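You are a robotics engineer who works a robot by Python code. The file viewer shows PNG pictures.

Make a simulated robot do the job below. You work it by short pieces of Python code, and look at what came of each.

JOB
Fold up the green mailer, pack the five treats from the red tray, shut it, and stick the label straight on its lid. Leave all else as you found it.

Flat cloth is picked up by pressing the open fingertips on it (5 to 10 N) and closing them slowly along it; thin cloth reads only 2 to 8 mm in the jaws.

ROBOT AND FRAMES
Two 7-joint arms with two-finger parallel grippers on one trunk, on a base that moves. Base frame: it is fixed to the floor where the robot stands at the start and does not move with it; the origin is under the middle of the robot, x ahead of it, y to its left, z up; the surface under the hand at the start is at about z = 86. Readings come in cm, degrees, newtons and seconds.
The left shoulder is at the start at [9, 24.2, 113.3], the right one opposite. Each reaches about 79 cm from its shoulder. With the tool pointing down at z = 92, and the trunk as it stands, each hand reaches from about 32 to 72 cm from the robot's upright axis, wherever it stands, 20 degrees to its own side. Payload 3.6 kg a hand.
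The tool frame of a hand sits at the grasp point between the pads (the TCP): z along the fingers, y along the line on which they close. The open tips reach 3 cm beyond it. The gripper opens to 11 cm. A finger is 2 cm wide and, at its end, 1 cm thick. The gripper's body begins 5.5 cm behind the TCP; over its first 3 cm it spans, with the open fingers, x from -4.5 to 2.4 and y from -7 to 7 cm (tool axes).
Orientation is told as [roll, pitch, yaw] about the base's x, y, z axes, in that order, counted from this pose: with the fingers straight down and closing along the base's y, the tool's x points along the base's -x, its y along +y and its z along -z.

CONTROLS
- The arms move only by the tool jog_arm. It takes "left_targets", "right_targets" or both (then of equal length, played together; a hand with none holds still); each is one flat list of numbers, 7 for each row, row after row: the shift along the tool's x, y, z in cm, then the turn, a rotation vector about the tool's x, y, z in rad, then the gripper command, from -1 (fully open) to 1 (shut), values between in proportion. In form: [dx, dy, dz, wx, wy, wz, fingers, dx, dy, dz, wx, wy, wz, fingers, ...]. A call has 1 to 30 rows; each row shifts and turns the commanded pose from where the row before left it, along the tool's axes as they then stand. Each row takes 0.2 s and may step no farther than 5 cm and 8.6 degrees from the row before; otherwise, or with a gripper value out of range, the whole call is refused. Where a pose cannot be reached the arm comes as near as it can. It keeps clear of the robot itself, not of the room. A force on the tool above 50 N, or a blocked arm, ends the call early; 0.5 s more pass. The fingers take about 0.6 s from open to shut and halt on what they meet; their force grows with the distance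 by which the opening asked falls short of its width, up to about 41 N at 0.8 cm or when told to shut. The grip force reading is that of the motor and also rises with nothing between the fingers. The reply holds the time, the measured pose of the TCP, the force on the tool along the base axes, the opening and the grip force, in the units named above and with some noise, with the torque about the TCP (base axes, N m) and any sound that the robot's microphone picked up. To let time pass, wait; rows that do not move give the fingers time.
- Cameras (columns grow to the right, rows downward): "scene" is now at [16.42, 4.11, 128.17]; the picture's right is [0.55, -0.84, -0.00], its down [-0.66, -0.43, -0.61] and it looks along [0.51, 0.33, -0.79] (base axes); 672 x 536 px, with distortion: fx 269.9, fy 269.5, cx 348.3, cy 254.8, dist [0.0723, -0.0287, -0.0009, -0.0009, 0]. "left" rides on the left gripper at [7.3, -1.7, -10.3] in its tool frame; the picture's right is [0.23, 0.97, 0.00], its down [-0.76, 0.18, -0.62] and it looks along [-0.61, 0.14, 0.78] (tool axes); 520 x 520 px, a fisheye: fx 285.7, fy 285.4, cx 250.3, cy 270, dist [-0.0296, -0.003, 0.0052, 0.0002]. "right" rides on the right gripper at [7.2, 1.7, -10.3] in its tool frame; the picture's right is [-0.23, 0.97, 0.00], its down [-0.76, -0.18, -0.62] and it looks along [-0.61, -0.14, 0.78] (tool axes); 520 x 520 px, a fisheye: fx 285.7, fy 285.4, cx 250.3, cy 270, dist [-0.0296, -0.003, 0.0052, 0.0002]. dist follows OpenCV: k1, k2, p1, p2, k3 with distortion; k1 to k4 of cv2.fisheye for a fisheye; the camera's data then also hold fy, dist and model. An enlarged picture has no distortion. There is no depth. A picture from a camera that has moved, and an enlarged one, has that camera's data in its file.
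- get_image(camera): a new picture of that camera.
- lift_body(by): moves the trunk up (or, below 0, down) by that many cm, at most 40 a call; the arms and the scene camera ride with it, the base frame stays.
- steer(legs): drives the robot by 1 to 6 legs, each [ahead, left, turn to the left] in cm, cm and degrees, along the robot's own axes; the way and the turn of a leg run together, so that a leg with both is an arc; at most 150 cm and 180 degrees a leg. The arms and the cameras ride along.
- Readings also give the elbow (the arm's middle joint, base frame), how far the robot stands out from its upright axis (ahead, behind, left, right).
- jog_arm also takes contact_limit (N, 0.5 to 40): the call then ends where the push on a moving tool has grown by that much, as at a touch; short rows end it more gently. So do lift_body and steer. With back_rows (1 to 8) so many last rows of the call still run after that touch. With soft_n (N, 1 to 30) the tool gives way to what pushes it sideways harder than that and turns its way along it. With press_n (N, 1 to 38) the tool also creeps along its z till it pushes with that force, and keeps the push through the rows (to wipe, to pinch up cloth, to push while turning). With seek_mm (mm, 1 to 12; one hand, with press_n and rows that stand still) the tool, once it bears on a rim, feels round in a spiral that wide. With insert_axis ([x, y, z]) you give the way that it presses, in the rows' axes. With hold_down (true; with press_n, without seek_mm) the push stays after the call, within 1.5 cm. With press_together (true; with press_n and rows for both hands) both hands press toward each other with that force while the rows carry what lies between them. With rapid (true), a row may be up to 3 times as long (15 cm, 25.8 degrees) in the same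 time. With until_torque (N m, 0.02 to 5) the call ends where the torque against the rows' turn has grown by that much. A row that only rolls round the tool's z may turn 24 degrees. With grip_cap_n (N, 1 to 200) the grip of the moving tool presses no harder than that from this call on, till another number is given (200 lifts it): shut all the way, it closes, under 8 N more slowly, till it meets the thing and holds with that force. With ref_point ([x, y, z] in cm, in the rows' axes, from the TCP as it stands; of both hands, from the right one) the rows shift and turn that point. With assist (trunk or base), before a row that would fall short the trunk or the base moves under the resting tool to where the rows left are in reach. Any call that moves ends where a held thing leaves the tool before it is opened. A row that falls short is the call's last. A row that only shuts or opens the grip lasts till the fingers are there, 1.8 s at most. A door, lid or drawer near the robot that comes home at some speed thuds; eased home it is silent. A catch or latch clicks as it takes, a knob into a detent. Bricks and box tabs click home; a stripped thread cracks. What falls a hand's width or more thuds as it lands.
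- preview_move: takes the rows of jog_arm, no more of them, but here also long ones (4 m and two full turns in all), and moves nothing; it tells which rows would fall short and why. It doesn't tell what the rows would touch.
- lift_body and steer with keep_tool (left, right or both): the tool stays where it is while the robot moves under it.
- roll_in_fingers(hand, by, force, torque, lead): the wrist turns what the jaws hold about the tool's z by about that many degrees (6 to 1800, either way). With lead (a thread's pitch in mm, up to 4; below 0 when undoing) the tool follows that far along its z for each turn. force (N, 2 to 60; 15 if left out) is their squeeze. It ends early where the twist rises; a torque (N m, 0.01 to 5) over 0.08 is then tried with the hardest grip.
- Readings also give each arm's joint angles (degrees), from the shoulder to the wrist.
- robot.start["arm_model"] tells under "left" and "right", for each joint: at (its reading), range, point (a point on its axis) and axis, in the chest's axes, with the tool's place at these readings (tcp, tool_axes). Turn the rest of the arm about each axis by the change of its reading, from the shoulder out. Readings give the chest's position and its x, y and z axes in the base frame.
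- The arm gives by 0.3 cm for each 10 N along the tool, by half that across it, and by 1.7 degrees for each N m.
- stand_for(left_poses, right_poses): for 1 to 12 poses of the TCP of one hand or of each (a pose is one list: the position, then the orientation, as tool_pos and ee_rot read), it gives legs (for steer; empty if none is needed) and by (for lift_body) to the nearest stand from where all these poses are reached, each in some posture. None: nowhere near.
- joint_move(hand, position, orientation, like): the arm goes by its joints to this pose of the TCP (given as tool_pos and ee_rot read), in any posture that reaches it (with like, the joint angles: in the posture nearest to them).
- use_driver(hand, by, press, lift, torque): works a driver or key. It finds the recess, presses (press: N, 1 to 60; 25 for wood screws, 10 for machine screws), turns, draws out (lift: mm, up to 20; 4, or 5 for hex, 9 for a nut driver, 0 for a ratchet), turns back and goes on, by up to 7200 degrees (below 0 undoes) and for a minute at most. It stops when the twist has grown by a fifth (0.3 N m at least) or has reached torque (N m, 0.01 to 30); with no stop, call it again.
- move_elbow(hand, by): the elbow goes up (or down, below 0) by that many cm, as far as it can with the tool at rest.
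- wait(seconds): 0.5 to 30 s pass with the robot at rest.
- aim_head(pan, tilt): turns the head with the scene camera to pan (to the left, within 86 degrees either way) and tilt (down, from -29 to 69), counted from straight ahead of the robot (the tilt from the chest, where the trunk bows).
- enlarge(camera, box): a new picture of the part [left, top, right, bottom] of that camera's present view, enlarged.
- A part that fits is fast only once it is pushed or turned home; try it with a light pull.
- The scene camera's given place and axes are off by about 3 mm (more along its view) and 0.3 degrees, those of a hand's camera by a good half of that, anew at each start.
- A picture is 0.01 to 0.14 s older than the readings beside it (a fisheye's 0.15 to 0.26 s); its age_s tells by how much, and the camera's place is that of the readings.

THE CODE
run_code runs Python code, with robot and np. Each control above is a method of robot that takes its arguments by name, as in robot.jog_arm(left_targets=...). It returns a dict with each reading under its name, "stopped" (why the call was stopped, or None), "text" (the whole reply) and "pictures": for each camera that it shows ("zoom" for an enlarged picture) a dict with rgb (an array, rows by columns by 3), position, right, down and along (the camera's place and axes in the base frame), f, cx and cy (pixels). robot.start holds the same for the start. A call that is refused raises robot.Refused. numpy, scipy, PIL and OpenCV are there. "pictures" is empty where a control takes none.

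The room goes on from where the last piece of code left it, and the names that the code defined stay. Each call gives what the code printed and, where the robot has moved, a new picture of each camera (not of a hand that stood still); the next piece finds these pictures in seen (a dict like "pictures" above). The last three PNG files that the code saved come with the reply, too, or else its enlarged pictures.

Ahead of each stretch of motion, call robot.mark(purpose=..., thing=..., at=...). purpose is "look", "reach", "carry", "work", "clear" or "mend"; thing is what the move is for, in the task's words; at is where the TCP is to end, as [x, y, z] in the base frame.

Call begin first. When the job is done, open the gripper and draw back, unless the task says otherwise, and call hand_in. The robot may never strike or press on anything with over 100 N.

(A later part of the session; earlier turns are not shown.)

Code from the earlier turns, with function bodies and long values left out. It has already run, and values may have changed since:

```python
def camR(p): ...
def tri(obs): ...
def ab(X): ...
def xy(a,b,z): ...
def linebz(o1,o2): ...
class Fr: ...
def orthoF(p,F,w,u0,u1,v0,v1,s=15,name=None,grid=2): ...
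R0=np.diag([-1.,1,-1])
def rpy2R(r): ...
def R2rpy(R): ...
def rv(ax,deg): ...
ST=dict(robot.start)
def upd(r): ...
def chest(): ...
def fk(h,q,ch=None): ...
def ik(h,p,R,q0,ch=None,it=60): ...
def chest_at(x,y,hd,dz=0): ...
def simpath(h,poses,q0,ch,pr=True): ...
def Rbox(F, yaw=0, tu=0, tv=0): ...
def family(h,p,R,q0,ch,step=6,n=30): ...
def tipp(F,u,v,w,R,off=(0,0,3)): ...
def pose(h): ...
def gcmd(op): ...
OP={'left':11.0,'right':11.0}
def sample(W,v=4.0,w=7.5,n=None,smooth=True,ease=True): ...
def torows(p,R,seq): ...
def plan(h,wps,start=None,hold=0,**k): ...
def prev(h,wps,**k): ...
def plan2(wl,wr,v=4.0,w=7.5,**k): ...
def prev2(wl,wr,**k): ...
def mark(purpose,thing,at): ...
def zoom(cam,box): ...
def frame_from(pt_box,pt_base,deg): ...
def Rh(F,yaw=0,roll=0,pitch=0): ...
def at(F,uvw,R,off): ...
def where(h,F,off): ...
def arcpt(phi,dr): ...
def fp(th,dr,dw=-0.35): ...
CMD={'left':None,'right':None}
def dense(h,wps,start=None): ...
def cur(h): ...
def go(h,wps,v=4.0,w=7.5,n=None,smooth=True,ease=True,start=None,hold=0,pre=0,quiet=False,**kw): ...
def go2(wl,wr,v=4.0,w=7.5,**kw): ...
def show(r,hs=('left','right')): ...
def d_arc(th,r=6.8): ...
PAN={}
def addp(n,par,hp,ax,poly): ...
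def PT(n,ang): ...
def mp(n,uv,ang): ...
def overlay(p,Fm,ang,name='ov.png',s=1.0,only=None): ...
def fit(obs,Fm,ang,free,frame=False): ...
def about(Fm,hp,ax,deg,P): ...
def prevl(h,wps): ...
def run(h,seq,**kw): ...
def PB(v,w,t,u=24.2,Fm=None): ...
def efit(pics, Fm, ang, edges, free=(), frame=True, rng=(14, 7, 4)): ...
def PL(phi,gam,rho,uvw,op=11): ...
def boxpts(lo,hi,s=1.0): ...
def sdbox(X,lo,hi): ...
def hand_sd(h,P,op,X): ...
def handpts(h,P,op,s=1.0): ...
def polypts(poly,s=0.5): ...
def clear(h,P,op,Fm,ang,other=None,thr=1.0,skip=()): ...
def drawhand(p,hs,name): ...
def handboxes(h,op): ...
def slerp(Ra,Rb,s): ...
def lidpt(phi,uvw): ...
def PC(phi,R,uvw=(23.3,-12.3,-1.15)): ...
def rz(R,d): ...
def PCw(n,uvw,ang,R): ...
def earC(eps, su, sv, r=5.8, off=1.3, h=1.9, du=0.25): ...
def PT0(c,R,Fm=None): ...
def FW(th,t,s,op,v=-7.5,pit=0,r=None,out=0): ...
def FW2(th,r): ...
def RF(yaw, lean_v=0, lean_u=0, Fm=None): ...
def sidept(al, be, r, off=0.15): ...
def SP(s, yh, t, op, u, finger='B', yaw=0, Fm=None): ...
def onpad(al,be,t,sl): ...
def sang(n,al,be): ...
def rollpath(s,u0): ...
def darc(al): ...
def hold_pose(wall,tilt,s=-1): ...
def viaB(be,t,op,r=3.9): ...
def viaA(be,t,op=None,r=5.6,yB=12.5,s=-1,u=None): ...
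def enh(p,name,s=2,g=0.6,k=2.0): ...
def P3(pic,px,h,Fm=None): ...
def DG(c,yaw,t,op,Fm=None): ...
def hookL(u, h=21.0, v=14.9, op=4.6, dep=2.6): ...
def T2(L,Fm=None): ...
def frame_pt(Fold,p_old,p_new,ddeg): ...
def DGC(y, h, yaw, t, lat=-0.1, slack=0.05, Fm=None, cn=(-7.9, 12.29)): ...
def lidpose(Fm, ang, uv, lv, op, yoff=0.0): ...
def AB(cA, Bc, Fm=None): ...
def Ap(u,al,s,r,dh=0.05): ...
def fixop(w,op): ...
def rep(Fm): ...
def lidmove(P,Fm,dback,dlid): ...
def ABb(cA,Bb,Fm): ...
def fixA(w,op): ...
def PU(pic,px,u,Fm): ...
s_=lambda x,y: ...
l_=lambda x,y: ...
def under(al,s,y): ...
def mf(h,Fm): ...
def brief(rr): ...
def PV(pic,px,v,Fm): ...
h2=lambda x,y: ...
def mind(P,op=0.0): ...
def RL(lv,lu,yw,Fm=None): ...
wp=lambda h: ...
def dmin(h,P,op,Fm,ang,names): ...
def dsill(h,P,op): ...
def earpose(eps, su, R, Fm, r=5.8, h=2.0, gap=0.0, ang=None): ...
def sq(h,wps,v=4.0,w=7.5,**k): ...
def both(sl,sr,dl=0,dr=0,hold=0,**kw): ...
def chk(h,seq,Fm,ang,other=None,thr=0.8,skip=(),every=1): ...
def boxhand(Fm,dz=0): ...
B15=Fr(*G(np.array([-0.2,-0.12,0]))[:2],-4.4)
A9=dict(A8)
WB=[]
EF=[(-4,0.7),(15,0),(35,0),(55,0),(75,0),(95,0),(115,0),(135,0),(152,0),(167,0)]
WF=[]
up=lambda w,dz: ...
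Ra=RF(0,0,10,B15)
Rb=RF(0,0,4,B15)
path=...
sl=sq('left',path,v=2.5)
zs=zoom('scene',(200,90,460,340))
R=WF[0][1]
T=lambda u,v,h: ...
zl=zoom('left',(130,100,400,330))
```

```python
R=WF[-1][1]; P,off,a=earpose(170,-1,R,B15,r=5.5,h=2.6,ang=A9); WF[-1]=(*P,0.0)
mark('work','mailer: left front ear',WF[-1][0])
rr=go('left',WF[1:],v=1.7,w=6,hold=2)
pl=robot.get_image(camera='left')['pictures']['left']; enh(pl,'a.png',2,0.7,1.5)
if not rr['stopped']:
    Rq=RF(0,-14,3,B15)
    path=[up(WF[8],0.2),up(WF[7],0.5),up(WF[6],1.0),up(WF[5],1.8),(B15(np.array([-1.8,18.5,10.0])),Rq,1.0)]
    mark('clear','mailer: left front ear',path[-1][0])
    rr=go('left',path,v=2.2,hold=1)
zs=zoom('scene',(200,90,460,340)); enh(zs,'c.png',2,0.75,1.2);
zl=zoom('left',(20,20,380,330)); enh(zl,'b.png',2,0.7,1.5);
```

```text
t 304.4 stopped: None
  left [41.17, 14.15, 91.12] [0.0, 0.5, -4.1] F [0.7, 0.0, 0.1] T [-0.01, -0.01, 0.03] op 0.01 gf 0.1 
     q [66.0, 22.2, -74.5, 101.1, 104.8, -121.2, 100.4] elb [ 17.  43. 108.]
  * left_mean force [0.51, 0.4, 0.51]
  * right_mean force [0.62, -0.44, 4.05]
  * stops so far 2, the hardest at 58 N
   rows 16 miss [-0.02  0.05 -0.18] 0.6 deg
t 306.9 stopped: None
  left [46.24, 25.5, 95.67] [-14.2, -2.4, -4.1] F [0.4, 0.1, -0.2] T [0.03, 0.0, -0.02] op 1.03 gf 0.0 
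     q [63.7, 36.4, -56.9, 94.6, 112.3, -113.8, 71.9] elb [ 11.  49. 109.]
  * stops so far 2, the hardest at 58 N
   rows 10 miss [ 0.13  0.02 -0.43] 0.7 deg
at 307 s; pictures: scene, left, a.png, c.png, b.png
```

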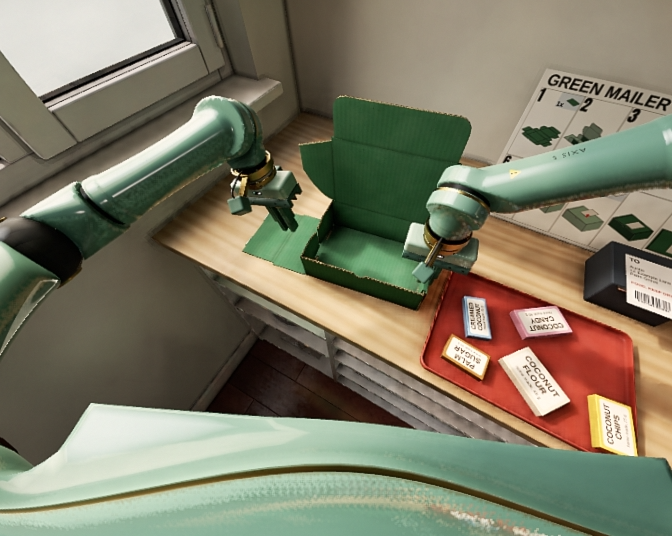

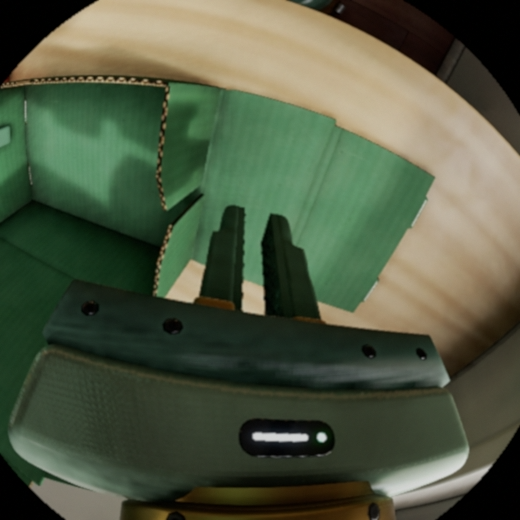

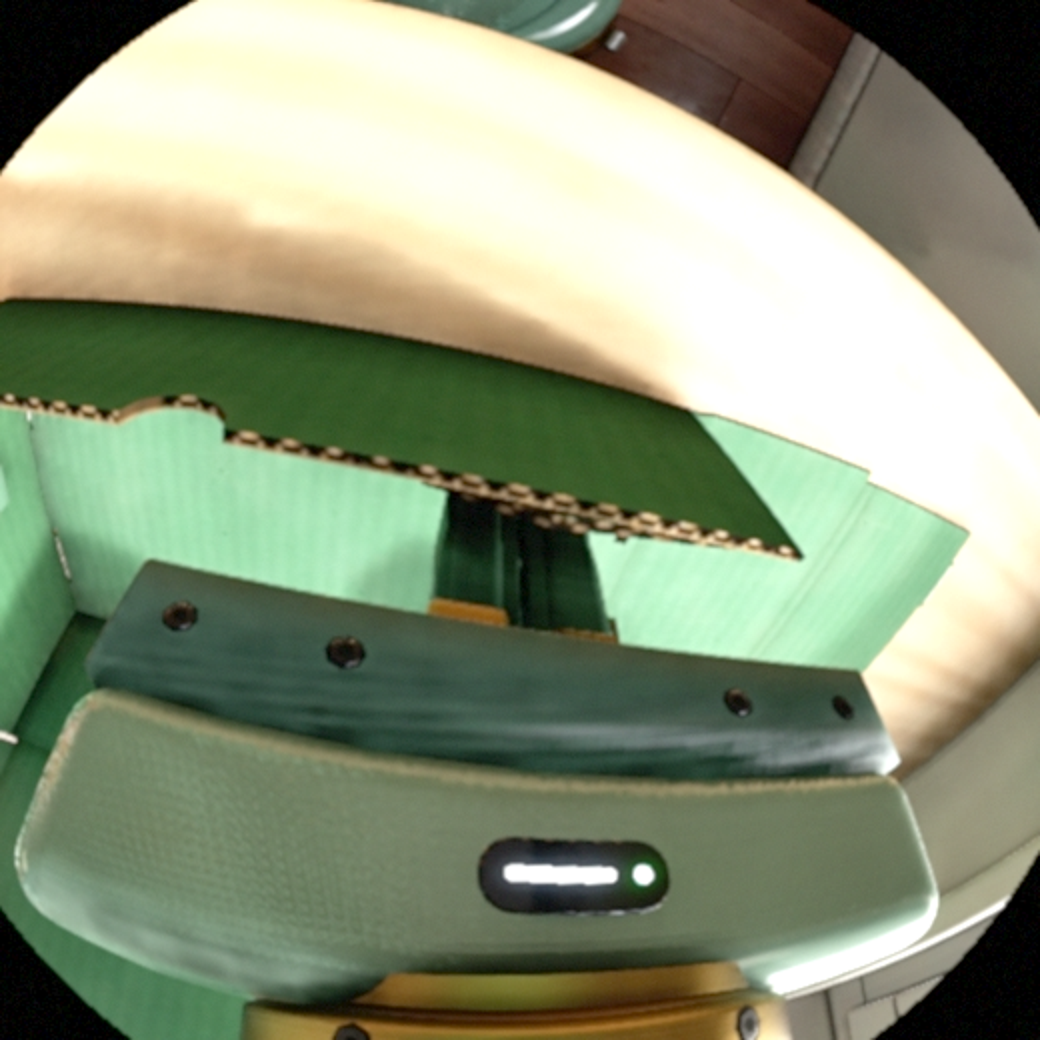

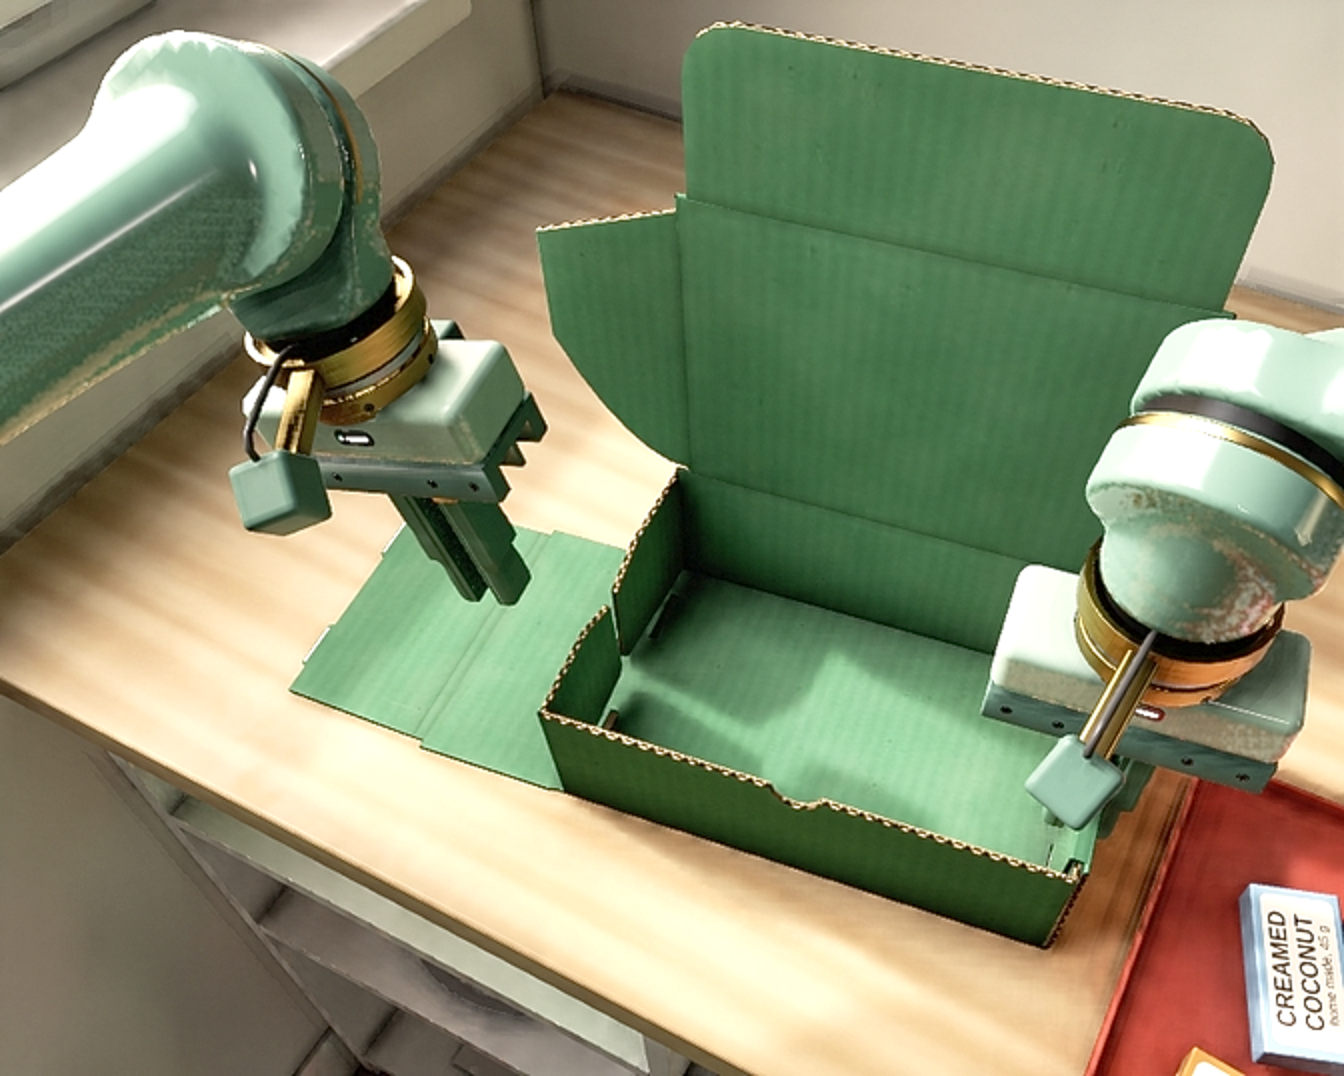

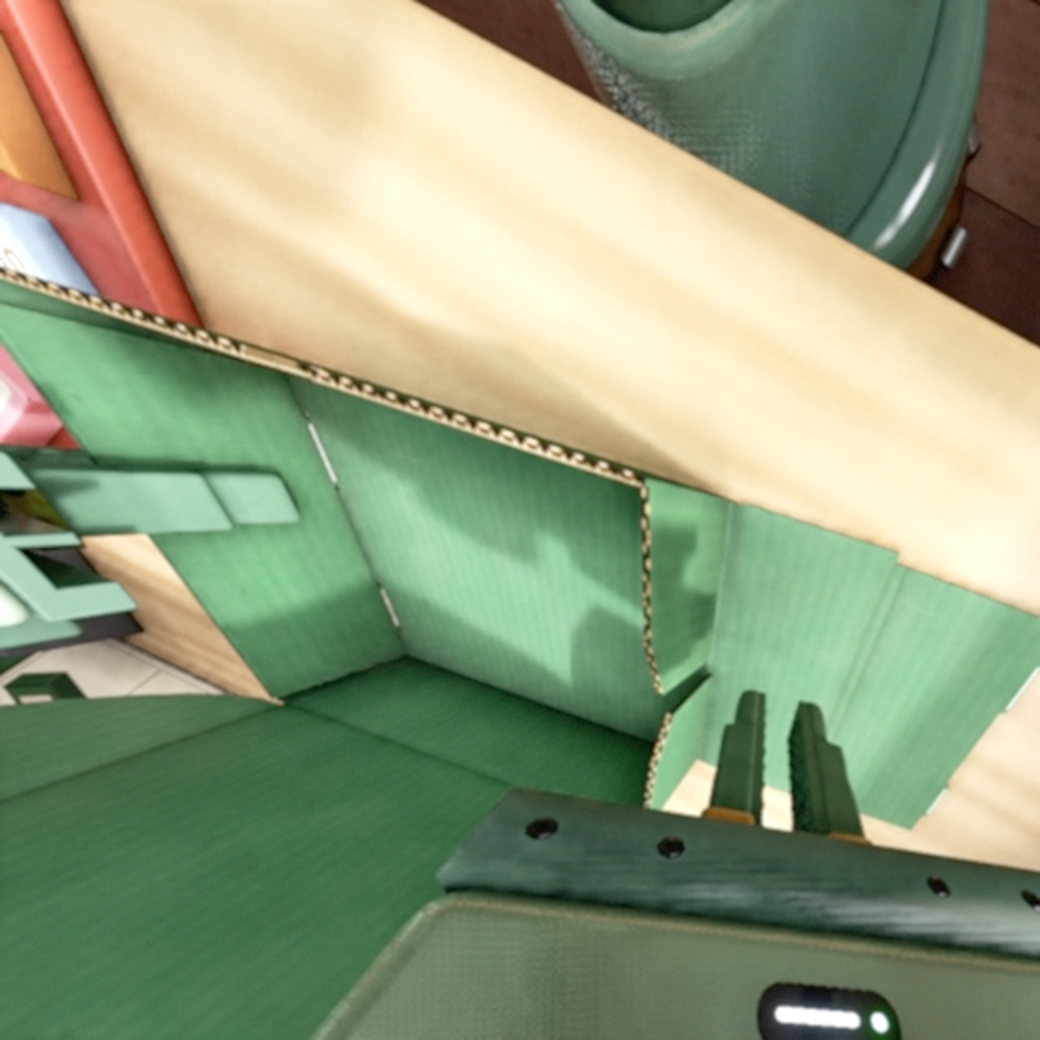

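```python
obs=[(zs,'innL',(-7.3,28.2),h2(289,690)),(zs,'outL',(-8.0,19.95),h2(419,746)),(zs,'outL',(8.0,19.95),h2(554,530)),(zs,'base',(-7.9,-12.15),h2(1045,945)),(zs,'front',(-15.6,11.95),h2(540,712)),(zs,'front',(-15.6,-11.95),h2(1082,879)),
(zs,'lid',(31,11.2),h2(676,193)),(zs,'lid',(31,-11.2),h2(1234,314)),(zs,'back',(15.7,11.95),h2(681,468)),(zs,'flapL',(27.9,18.0),h2(537,230)),(zs,'flapL',(22.3,18.0),h2(553,334)),(zs,'fearL',(-13.8,19.4),h2(608,605)),(zs,'bearL',(13.85,19.4),h2(614,593)),(zs,'base',(2.6,11.5),h2(656,638))]
G,a=fit(obs,B15,A9,['back','lid','front','fearL','bearL','flapL'],True)
pl=robot.get_image(camera='left')['pictures']['left']
zl=zoom('left',(0,200,260,480)); enh(zl,'b.png',2,0.6,2.0)
pr=robot.get_image(camera='right')['pictures']['right']
overlay(zs,G,a,'a.png',2)
q=enh(pl,'c.png',2,0.6,1.6); overlay(q,G,a,'c.png',2)
```

```text
fit {'back': np.float64(90.7), 'lid': np.float64(-0.4), 'front': np.float64(86.3), 'fearL': np.float64(88.6), 'bearL': np.float64(86.6), 'flapL': np.float64(-0.5)} [46.92  7.07 86.1 ] -4.83 res [0.1  0.18 0.19 0.09 0.05 0.15 0.07 0.11 0.23 0.09 0.   0.02 0.03 0.02]
at 307 s; pictures: b.png, a.png, c.png
```

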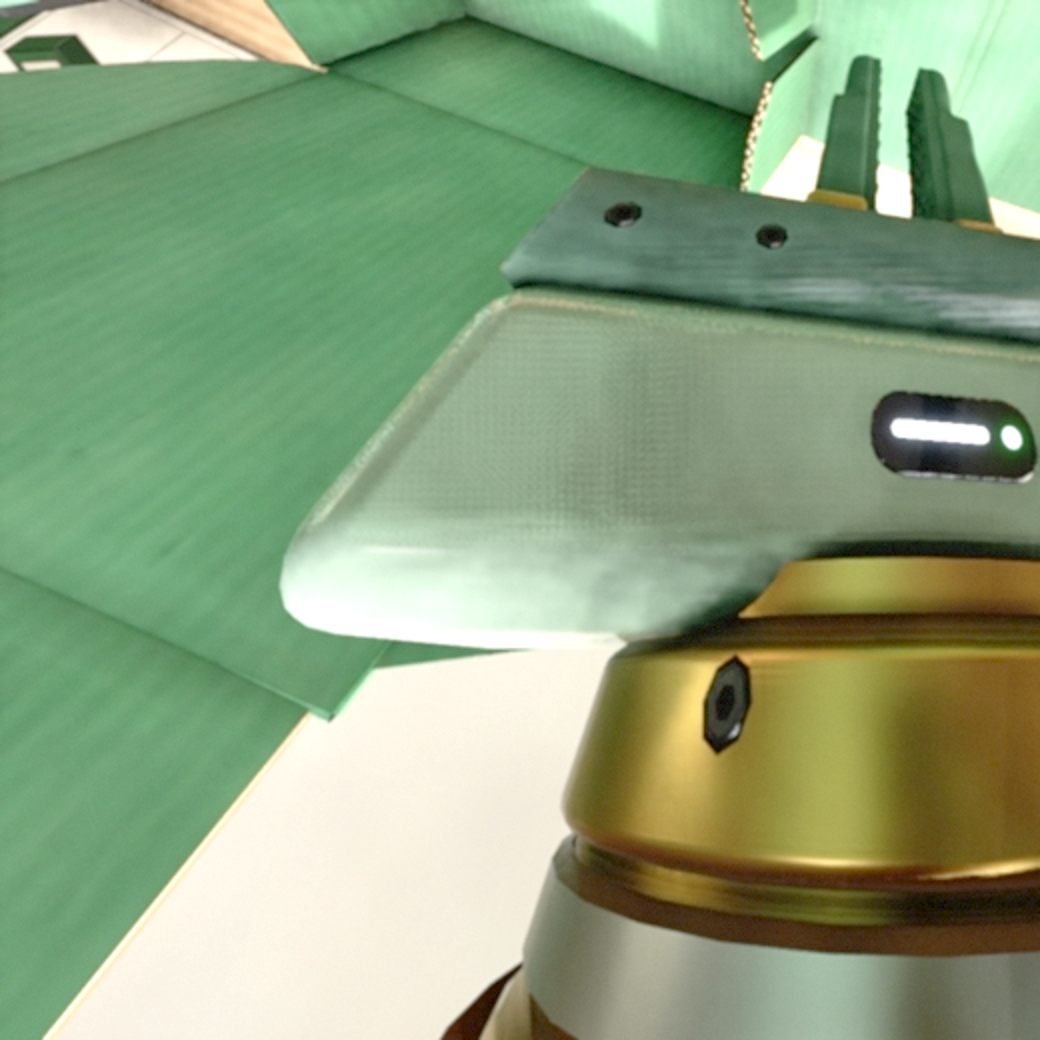

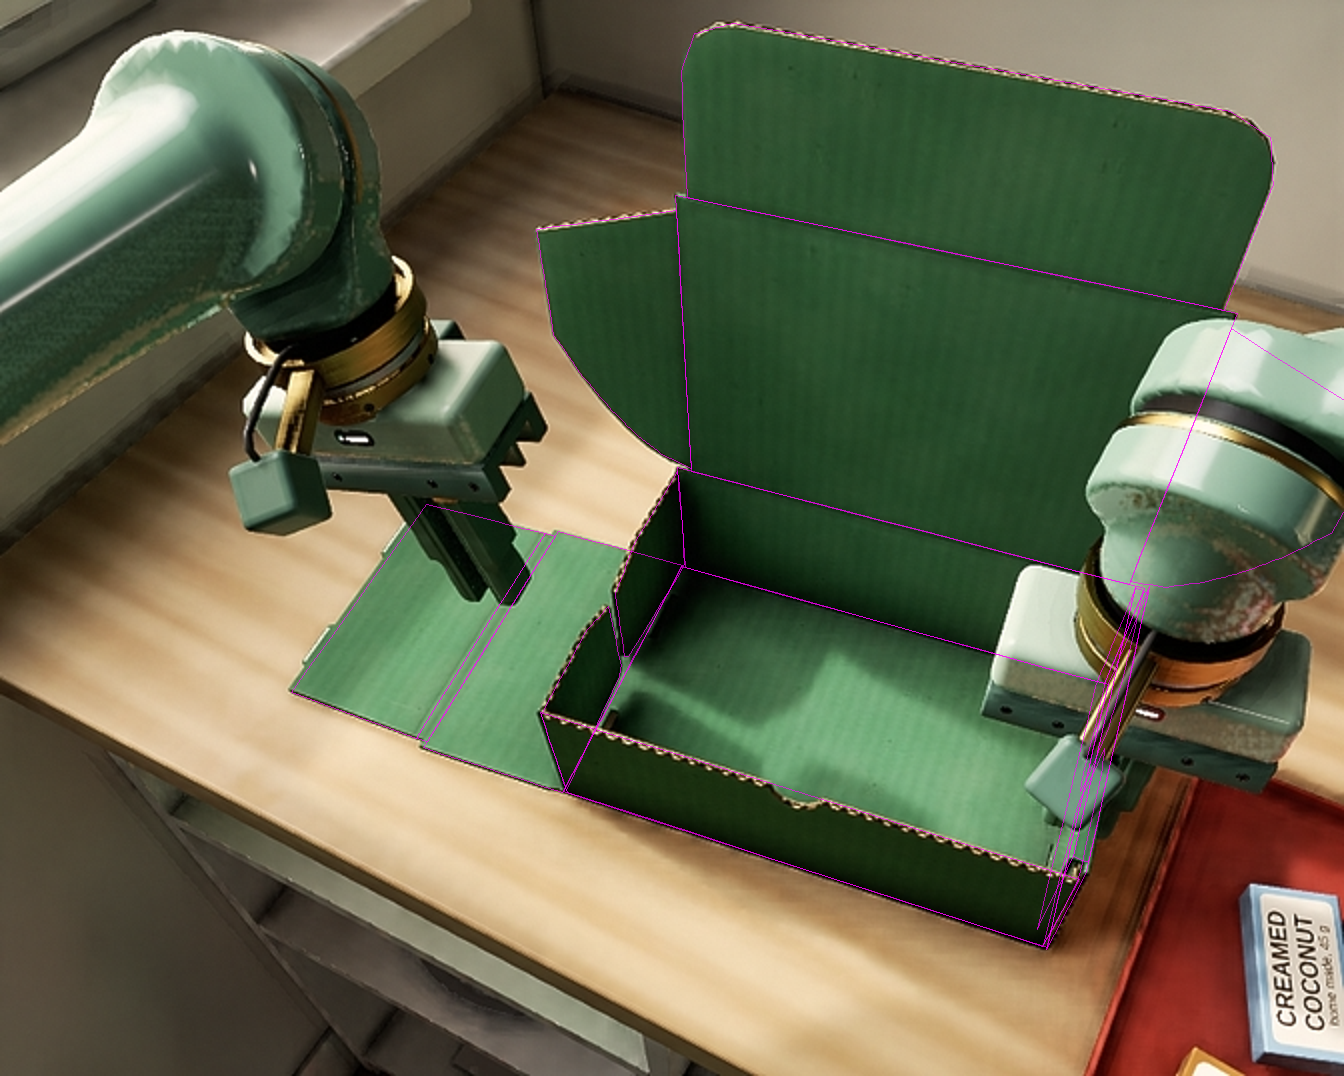

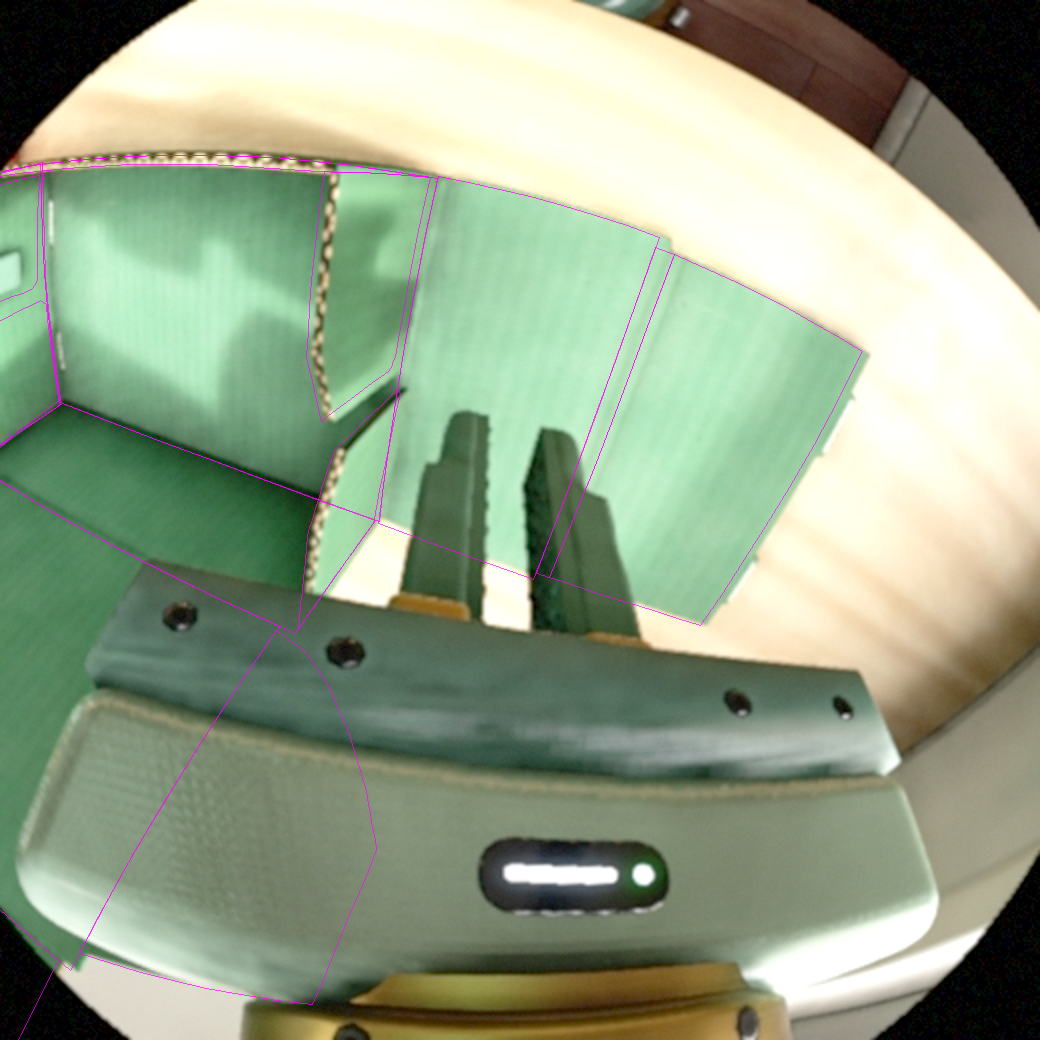

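```python
B16=Fr(*G(np.array([-0.15,0,0]))[:2],-4.75); A10=dict(a); A10.update(fearL=90,bearL=90)
def SL(yh,t,op,u=0.0,finger='B',phi=0,Fm=None):
    Fm=Fm or B16; R=Fm.R@rv([0,1,0],-phi)@rv([1,0,0],-t)@R0; k=1 if finger=='B' else -1
    return (at(Fm,(u,yh[0],yh[1]),R,(0,k*op/2,3)),R,op)
L0_=SL((30.2,1.4),36,11); L1_=SL((26.2,1.5),36,11)
LA=[(20,3,SL(onpad(20,3,40,2.1),40,10.5)),(36,4,SL(onpad(36,4,43,2.3),43,9)),(54,5,SL(sidept(54,5,5.2),47,7.5)),(74,5,SL(sidept(74,5,5.2),51,6.5)),(91,6,SL(sidept(91,6,5.2),54,6.5))]
LB=[(90,28,SL(sidept(90,28,5.0),56,6.0)),(90,52,SL(sidept(90,52,4.3),52,4.0))]
def an(al,be): a=dict(A10); a.update(sang('L',al,be)); return a
print('L0',clear('left',L0_[:2],11,B16,A10,thr=1.5),dsill('left',L0_[:2],11),'L1',dsill('left',L1_[:2],11))
for al,be,w in LA+LB: print(al,be,np.round(B16.inv(w[0]),1),clear('left',w[:2],w[2],B16,an(al,be),thr=1.2),dsill('left',w[:2],w[2]))
app=[(B16(np.array([-0.6,25.5,9.0])),slerp(pose('left')[1],L0_[1],0.7),9.0),L0_]
sl=sq('left',app,v=2.5); chk('left',sl,B16,A10,thr=1.0); print([dsill('left',s[:2],s[2]) for s in sl])
simpath('left',[w[:2] for w in app+[L1_]+[x[2] for x in LA+LB]],ST['left_joint angles'],chest());
CMD['right']=None; Pr0=pose('right'); print(B16.inv(Pr0[0]),ST['right_force'])
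Pt=about(B16,(0,-12.3,0),(1,0,0),8.0,Pr0); print(B16.inv(Pt[0]),clear('right',Pt,0.9,B16,A10,thr=1.5,skip=tuple(PAN)))
```

```text
L0 ['table 0.8', 'sill 1.2'] 1.2 L1 3.9
20 3 [ 0.  23.7 10. ] ['fA/innL 0.2', 'sA/innL 0.6'] 4.6
36 4 [-0.  22.1 13.5] ['fA/innL 0.2', 'sA/innL 0.5'] 6.1
54 5 [-0.  19.5 16.2] ['fA/innL 0.2', 'sA/innL 1.0'] 8.7
74 5 [-0.  15.9 17.8] ['fA/innL 0.2'] 11.9
91 6 [-0.  12.  18.2] ['fA/innL 0.2'] 13.9
90 28 [ 0.  10.6 17.2] ['fA/innL 0.1'] 13.5
90 52 [-0.   9.7 14.7] ['fA/innL -0.1'] 14.1
  left 6 [ 0.  27.5  7.1] ['table 0.8']
[12.8, 10.6, 7.8, 5.4, 3.2, 1.8, 1.2]
left err 0.0 max 0.0 [  61.   38.  -48.   75.  125. -113.   49.] elbow [ 10.  50. 109.] wrist [ 38.  52. 112.]
left err 0.0 max 0.0 [  61.   36.  -45.   63.  129. -115.   40.] elbow [ 11.  49. 108.] wrist [ 39.  56. 109.]
left err 0.0 max 0.0 [  59.   35.  -46.   70.  127. -111.   45.] elbow [ 11.  48. 107.] wrist [ 39.  52. 109.]
left err 0.0 max 0.0 [  61.   36.  -45.   70.  133. -114.   46.] elbow [ 11.  49. 108.] wrist [ 39.  53. 111.]
left err 0.0 max 0.0 [  63.   37.  -46.   73.  138. -114.   51.] elbow [ 11.  49. 109.] wrist [ 39.  52. 113.]
left err 0.0 max 0.0 [  64.   36.  -45.   77.  141. -113.   55.] elbow [ 11.  49. 110.] wrist [ 39.  50. 115.]
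left err 0.0 max 0.0 [  63.   34.  -45.   80.  141. -109.   57.] elbow [ 12.  48. 109.] wrist [ 40.  48. 116.]
left err 0.0 max 0.0 [  61.   31.  -44.   83.  139. -104.   59.] elbow [ 12.  47. 108.] wrist [ 40.  44. 115.]
left err 0.0 max 0.0 [  59.   30.  -44.   84.  137. -102.   57.] elbow [ 13.  47. 107.] wrist [ 40.  43. 114.]
left err 0.0 max 0.0 [  58.   29.  -45.   84.  132. -101.   57.] elbow [ 13.  46. 106.] wrist [ 41.  42. 113.]
[ -2.56 -12.05   6.09] [0.7, -0.1, 3.6]
[ -2.56 -12.9    6.07] []
at 307 s; pictures: none, as the robot has not moved
```

```python
L0_=SL((29.7,1.4),32,11); L1_=SL((26.0,1.5),34,11)
app=[(B16(np.array([-0.6,24.8,9.2])),slerp(pose('left')[1],L0_[1],0.75),9.5),SL((29.8,2.6),32,11),L0_]
sl=sq('left',app,v=2.3); chk('left',sl,B16,A10,thr=0.7); print([dsill('left',s[:2],s[2]) for s in sl],len(sl))
tipP=lambda d:(*about(B16,(0,-12.3,0),(1,0,0),d,Pr0),0.0)
sr=[tipP(d) for d in (0.8,2.5,4.7,6.9,8.4,9.0)]
mark('reach','mailer: left side panel',L0_[0])
rr=both(sl,sr,dr=len(sl)-2,hold=1,grip_cap_n=38)
zs=zoom('scene',(200,90,460,340)); enh(zs,'c.png',2,0.75,1.2);
pl=robot.get_image(camera='left')['pictures']['left']; enh(pl,'a.png',2,0.7,1.3);
```

```text
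[12.9, 10.8, 8.1, 5.6, 3.1, 2.4, 2.4] 7
t 309.6 stopped: None
  left [49.08, 33.9, 92.56] [-31.7, 0.6, -4.4] F [-1.3, -0.8, 0.6] T [0.01, -0.01, 0.01] op 10.95 gf 0.1 
     q [60.1, 35.5, -45.8, 66.2, 124.7, -114.3, 43.1] elb [ 11.  48. 108.]
  right [43.04, -5.63, 92.26] [8.7, 0.0, -4.8] F [0.1, -1.9, 4.9] T [-0.19, 0.03, 0.03] op 0.86 gf 25.1 
     q [106.0, 35.2, -123.3, 115.1, -112.5, 62.0, -102.2] elb [ 46. -24. 125.]
  * stops so far 2, the hardest at 58 N
   miss left [ 0.11  0.29 -0.4 ] 0.8 deg
   miss right [-0.1   0.04  0.11] 0.2 deg
at 310 s; pictures: scene, right, left, c.png, a.png
```

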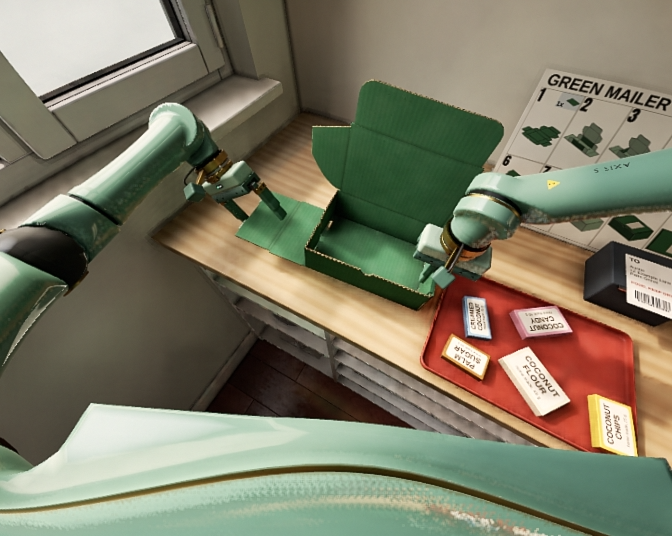

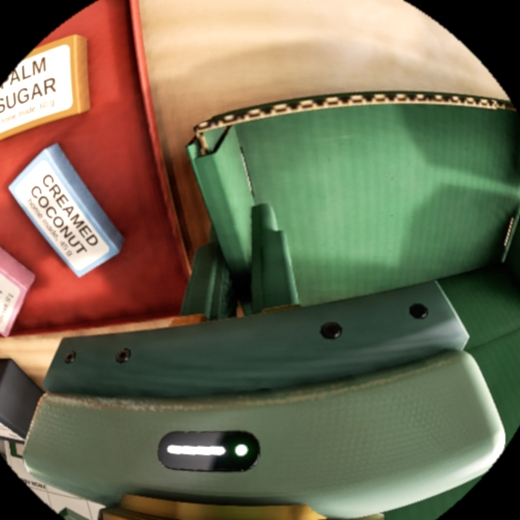

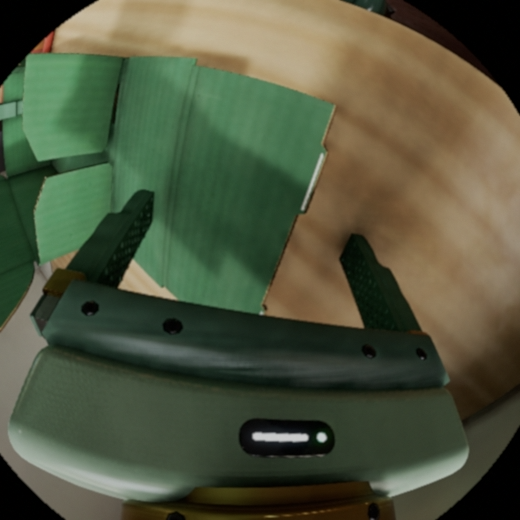

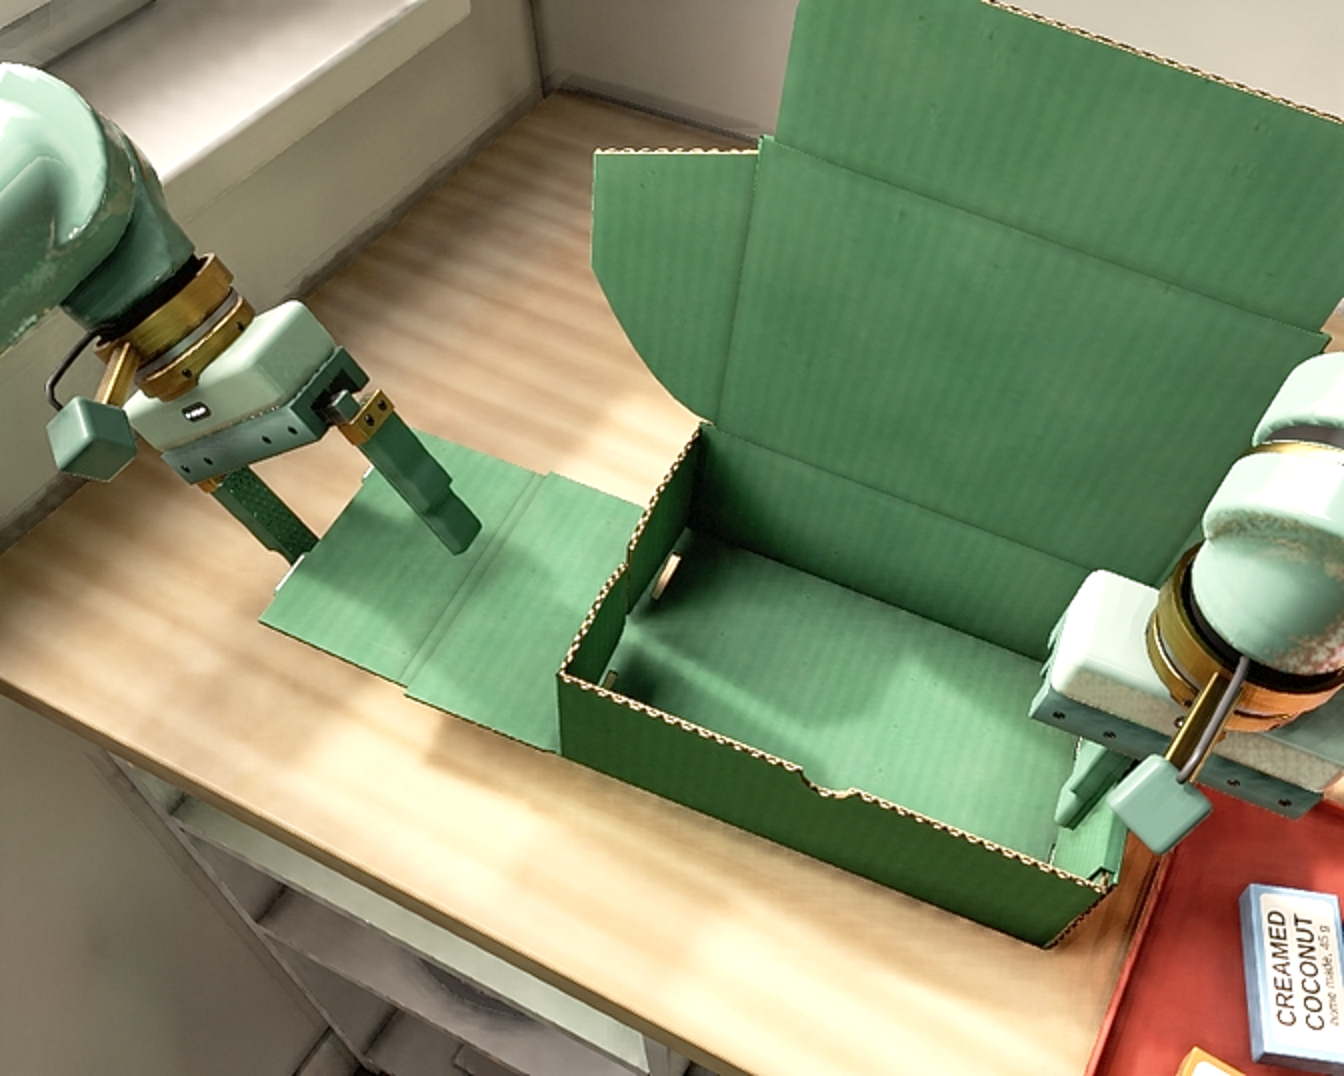

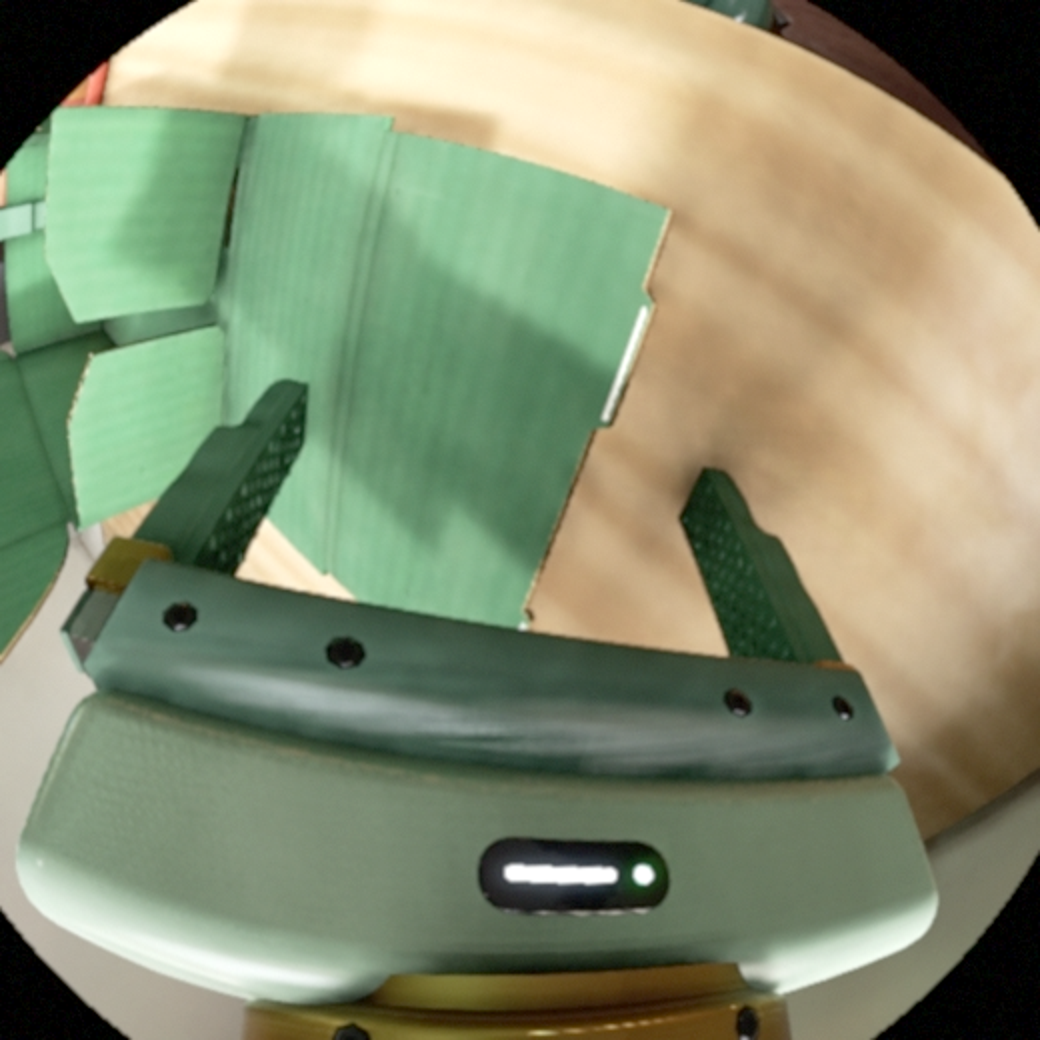

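```python
print(T2([(zs,259/2,620/2),(pl,669/2,209/2)],B16),T2([(zs,404/2,693/2),(pl,391/2,116/2)],B16),where('left',B16,(0,5.5,3)))
```

```text
[-6.99 28.    5.98] [-7.71 19.98  4.59] [ 0.01 30.02  1.02]
at 310 s; pictures: none, as the robot has not moved
```

```python
W1=[SL((27.8,2.2),34,11),SL((26.3,3.5),36,11),SL(onpad(23,3,40,2.5),40,10.5)]
s1=sq('left',W1[:2],n=4,ease=False); 
st=(s1[-1][0],s1[-1][1]); OPs=OP['left']; OP['left']=11
s2=sample(dense('left',[W1[2]],st),n=5,ease=False)
OP['left']=10.5; s3=sample(dense('left',[LA[1][2],LA[2][2]],s2[-1][:2]),v=1.5,w=5,ease=False); OP['left']=OPs
Pdown=(Pr0[0]+np.array([0,0,-0.3]),Pr0[1],0.0)
sr=[tipP(d) for d in (8.2,6.3,4.0,1.8,0.4)]+[Pdown]
mark('work','mailer: left side wall',LA[2][2][0])
rr=both(s1+s2+s3,sr,dr=4,hold=2)
zs=zoom('scene',(200,90,460,340)); enh(zs,'c.png',2,0.75,1.2);
pl=robot.get_image(camera='left')['pictures']['left']; enh(pl,'a.png',2,0.7,1.3);
```

```text
t 312.9 stopped: None
  left [48.39, 26.81, 102.19] [-46.8, 0.4, -4.6] F [0.5, 1.2, -0.7] T [0.06, 0.01, 0.0] op 7.55 gf 0.5 
     q [63.8, 36.3, -45.3, 76.2, 141.1, -113.0, 54.9] elb [ 11.  49. 110.]
  right [43.25, -4.75, 92.22] [-0.1, 0.0, -5.0] F [0.8, -2.9, 14.0] T [-0.06, 0.07, 0.02] op 0.86 gf 25.6 
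     q [107.6, 27.1, -124.4, 110.4, -109.9, 69.6, -103.4] elb [ 46. -20. 126.]
  * left_mean force [-0.15, 0.94, -0.04]
  * right_mean force [0.64, -2.6, 14.25]
  * stops so far 2, the hardest at 58 N
   miss left [ 0.01  0.26 -0.08] 0.5 deg
   miss right [ 0.03 -0.03  0.33] 0.4 deg
at 313 s; pictures: scene, right, left, c.png, a.png
```

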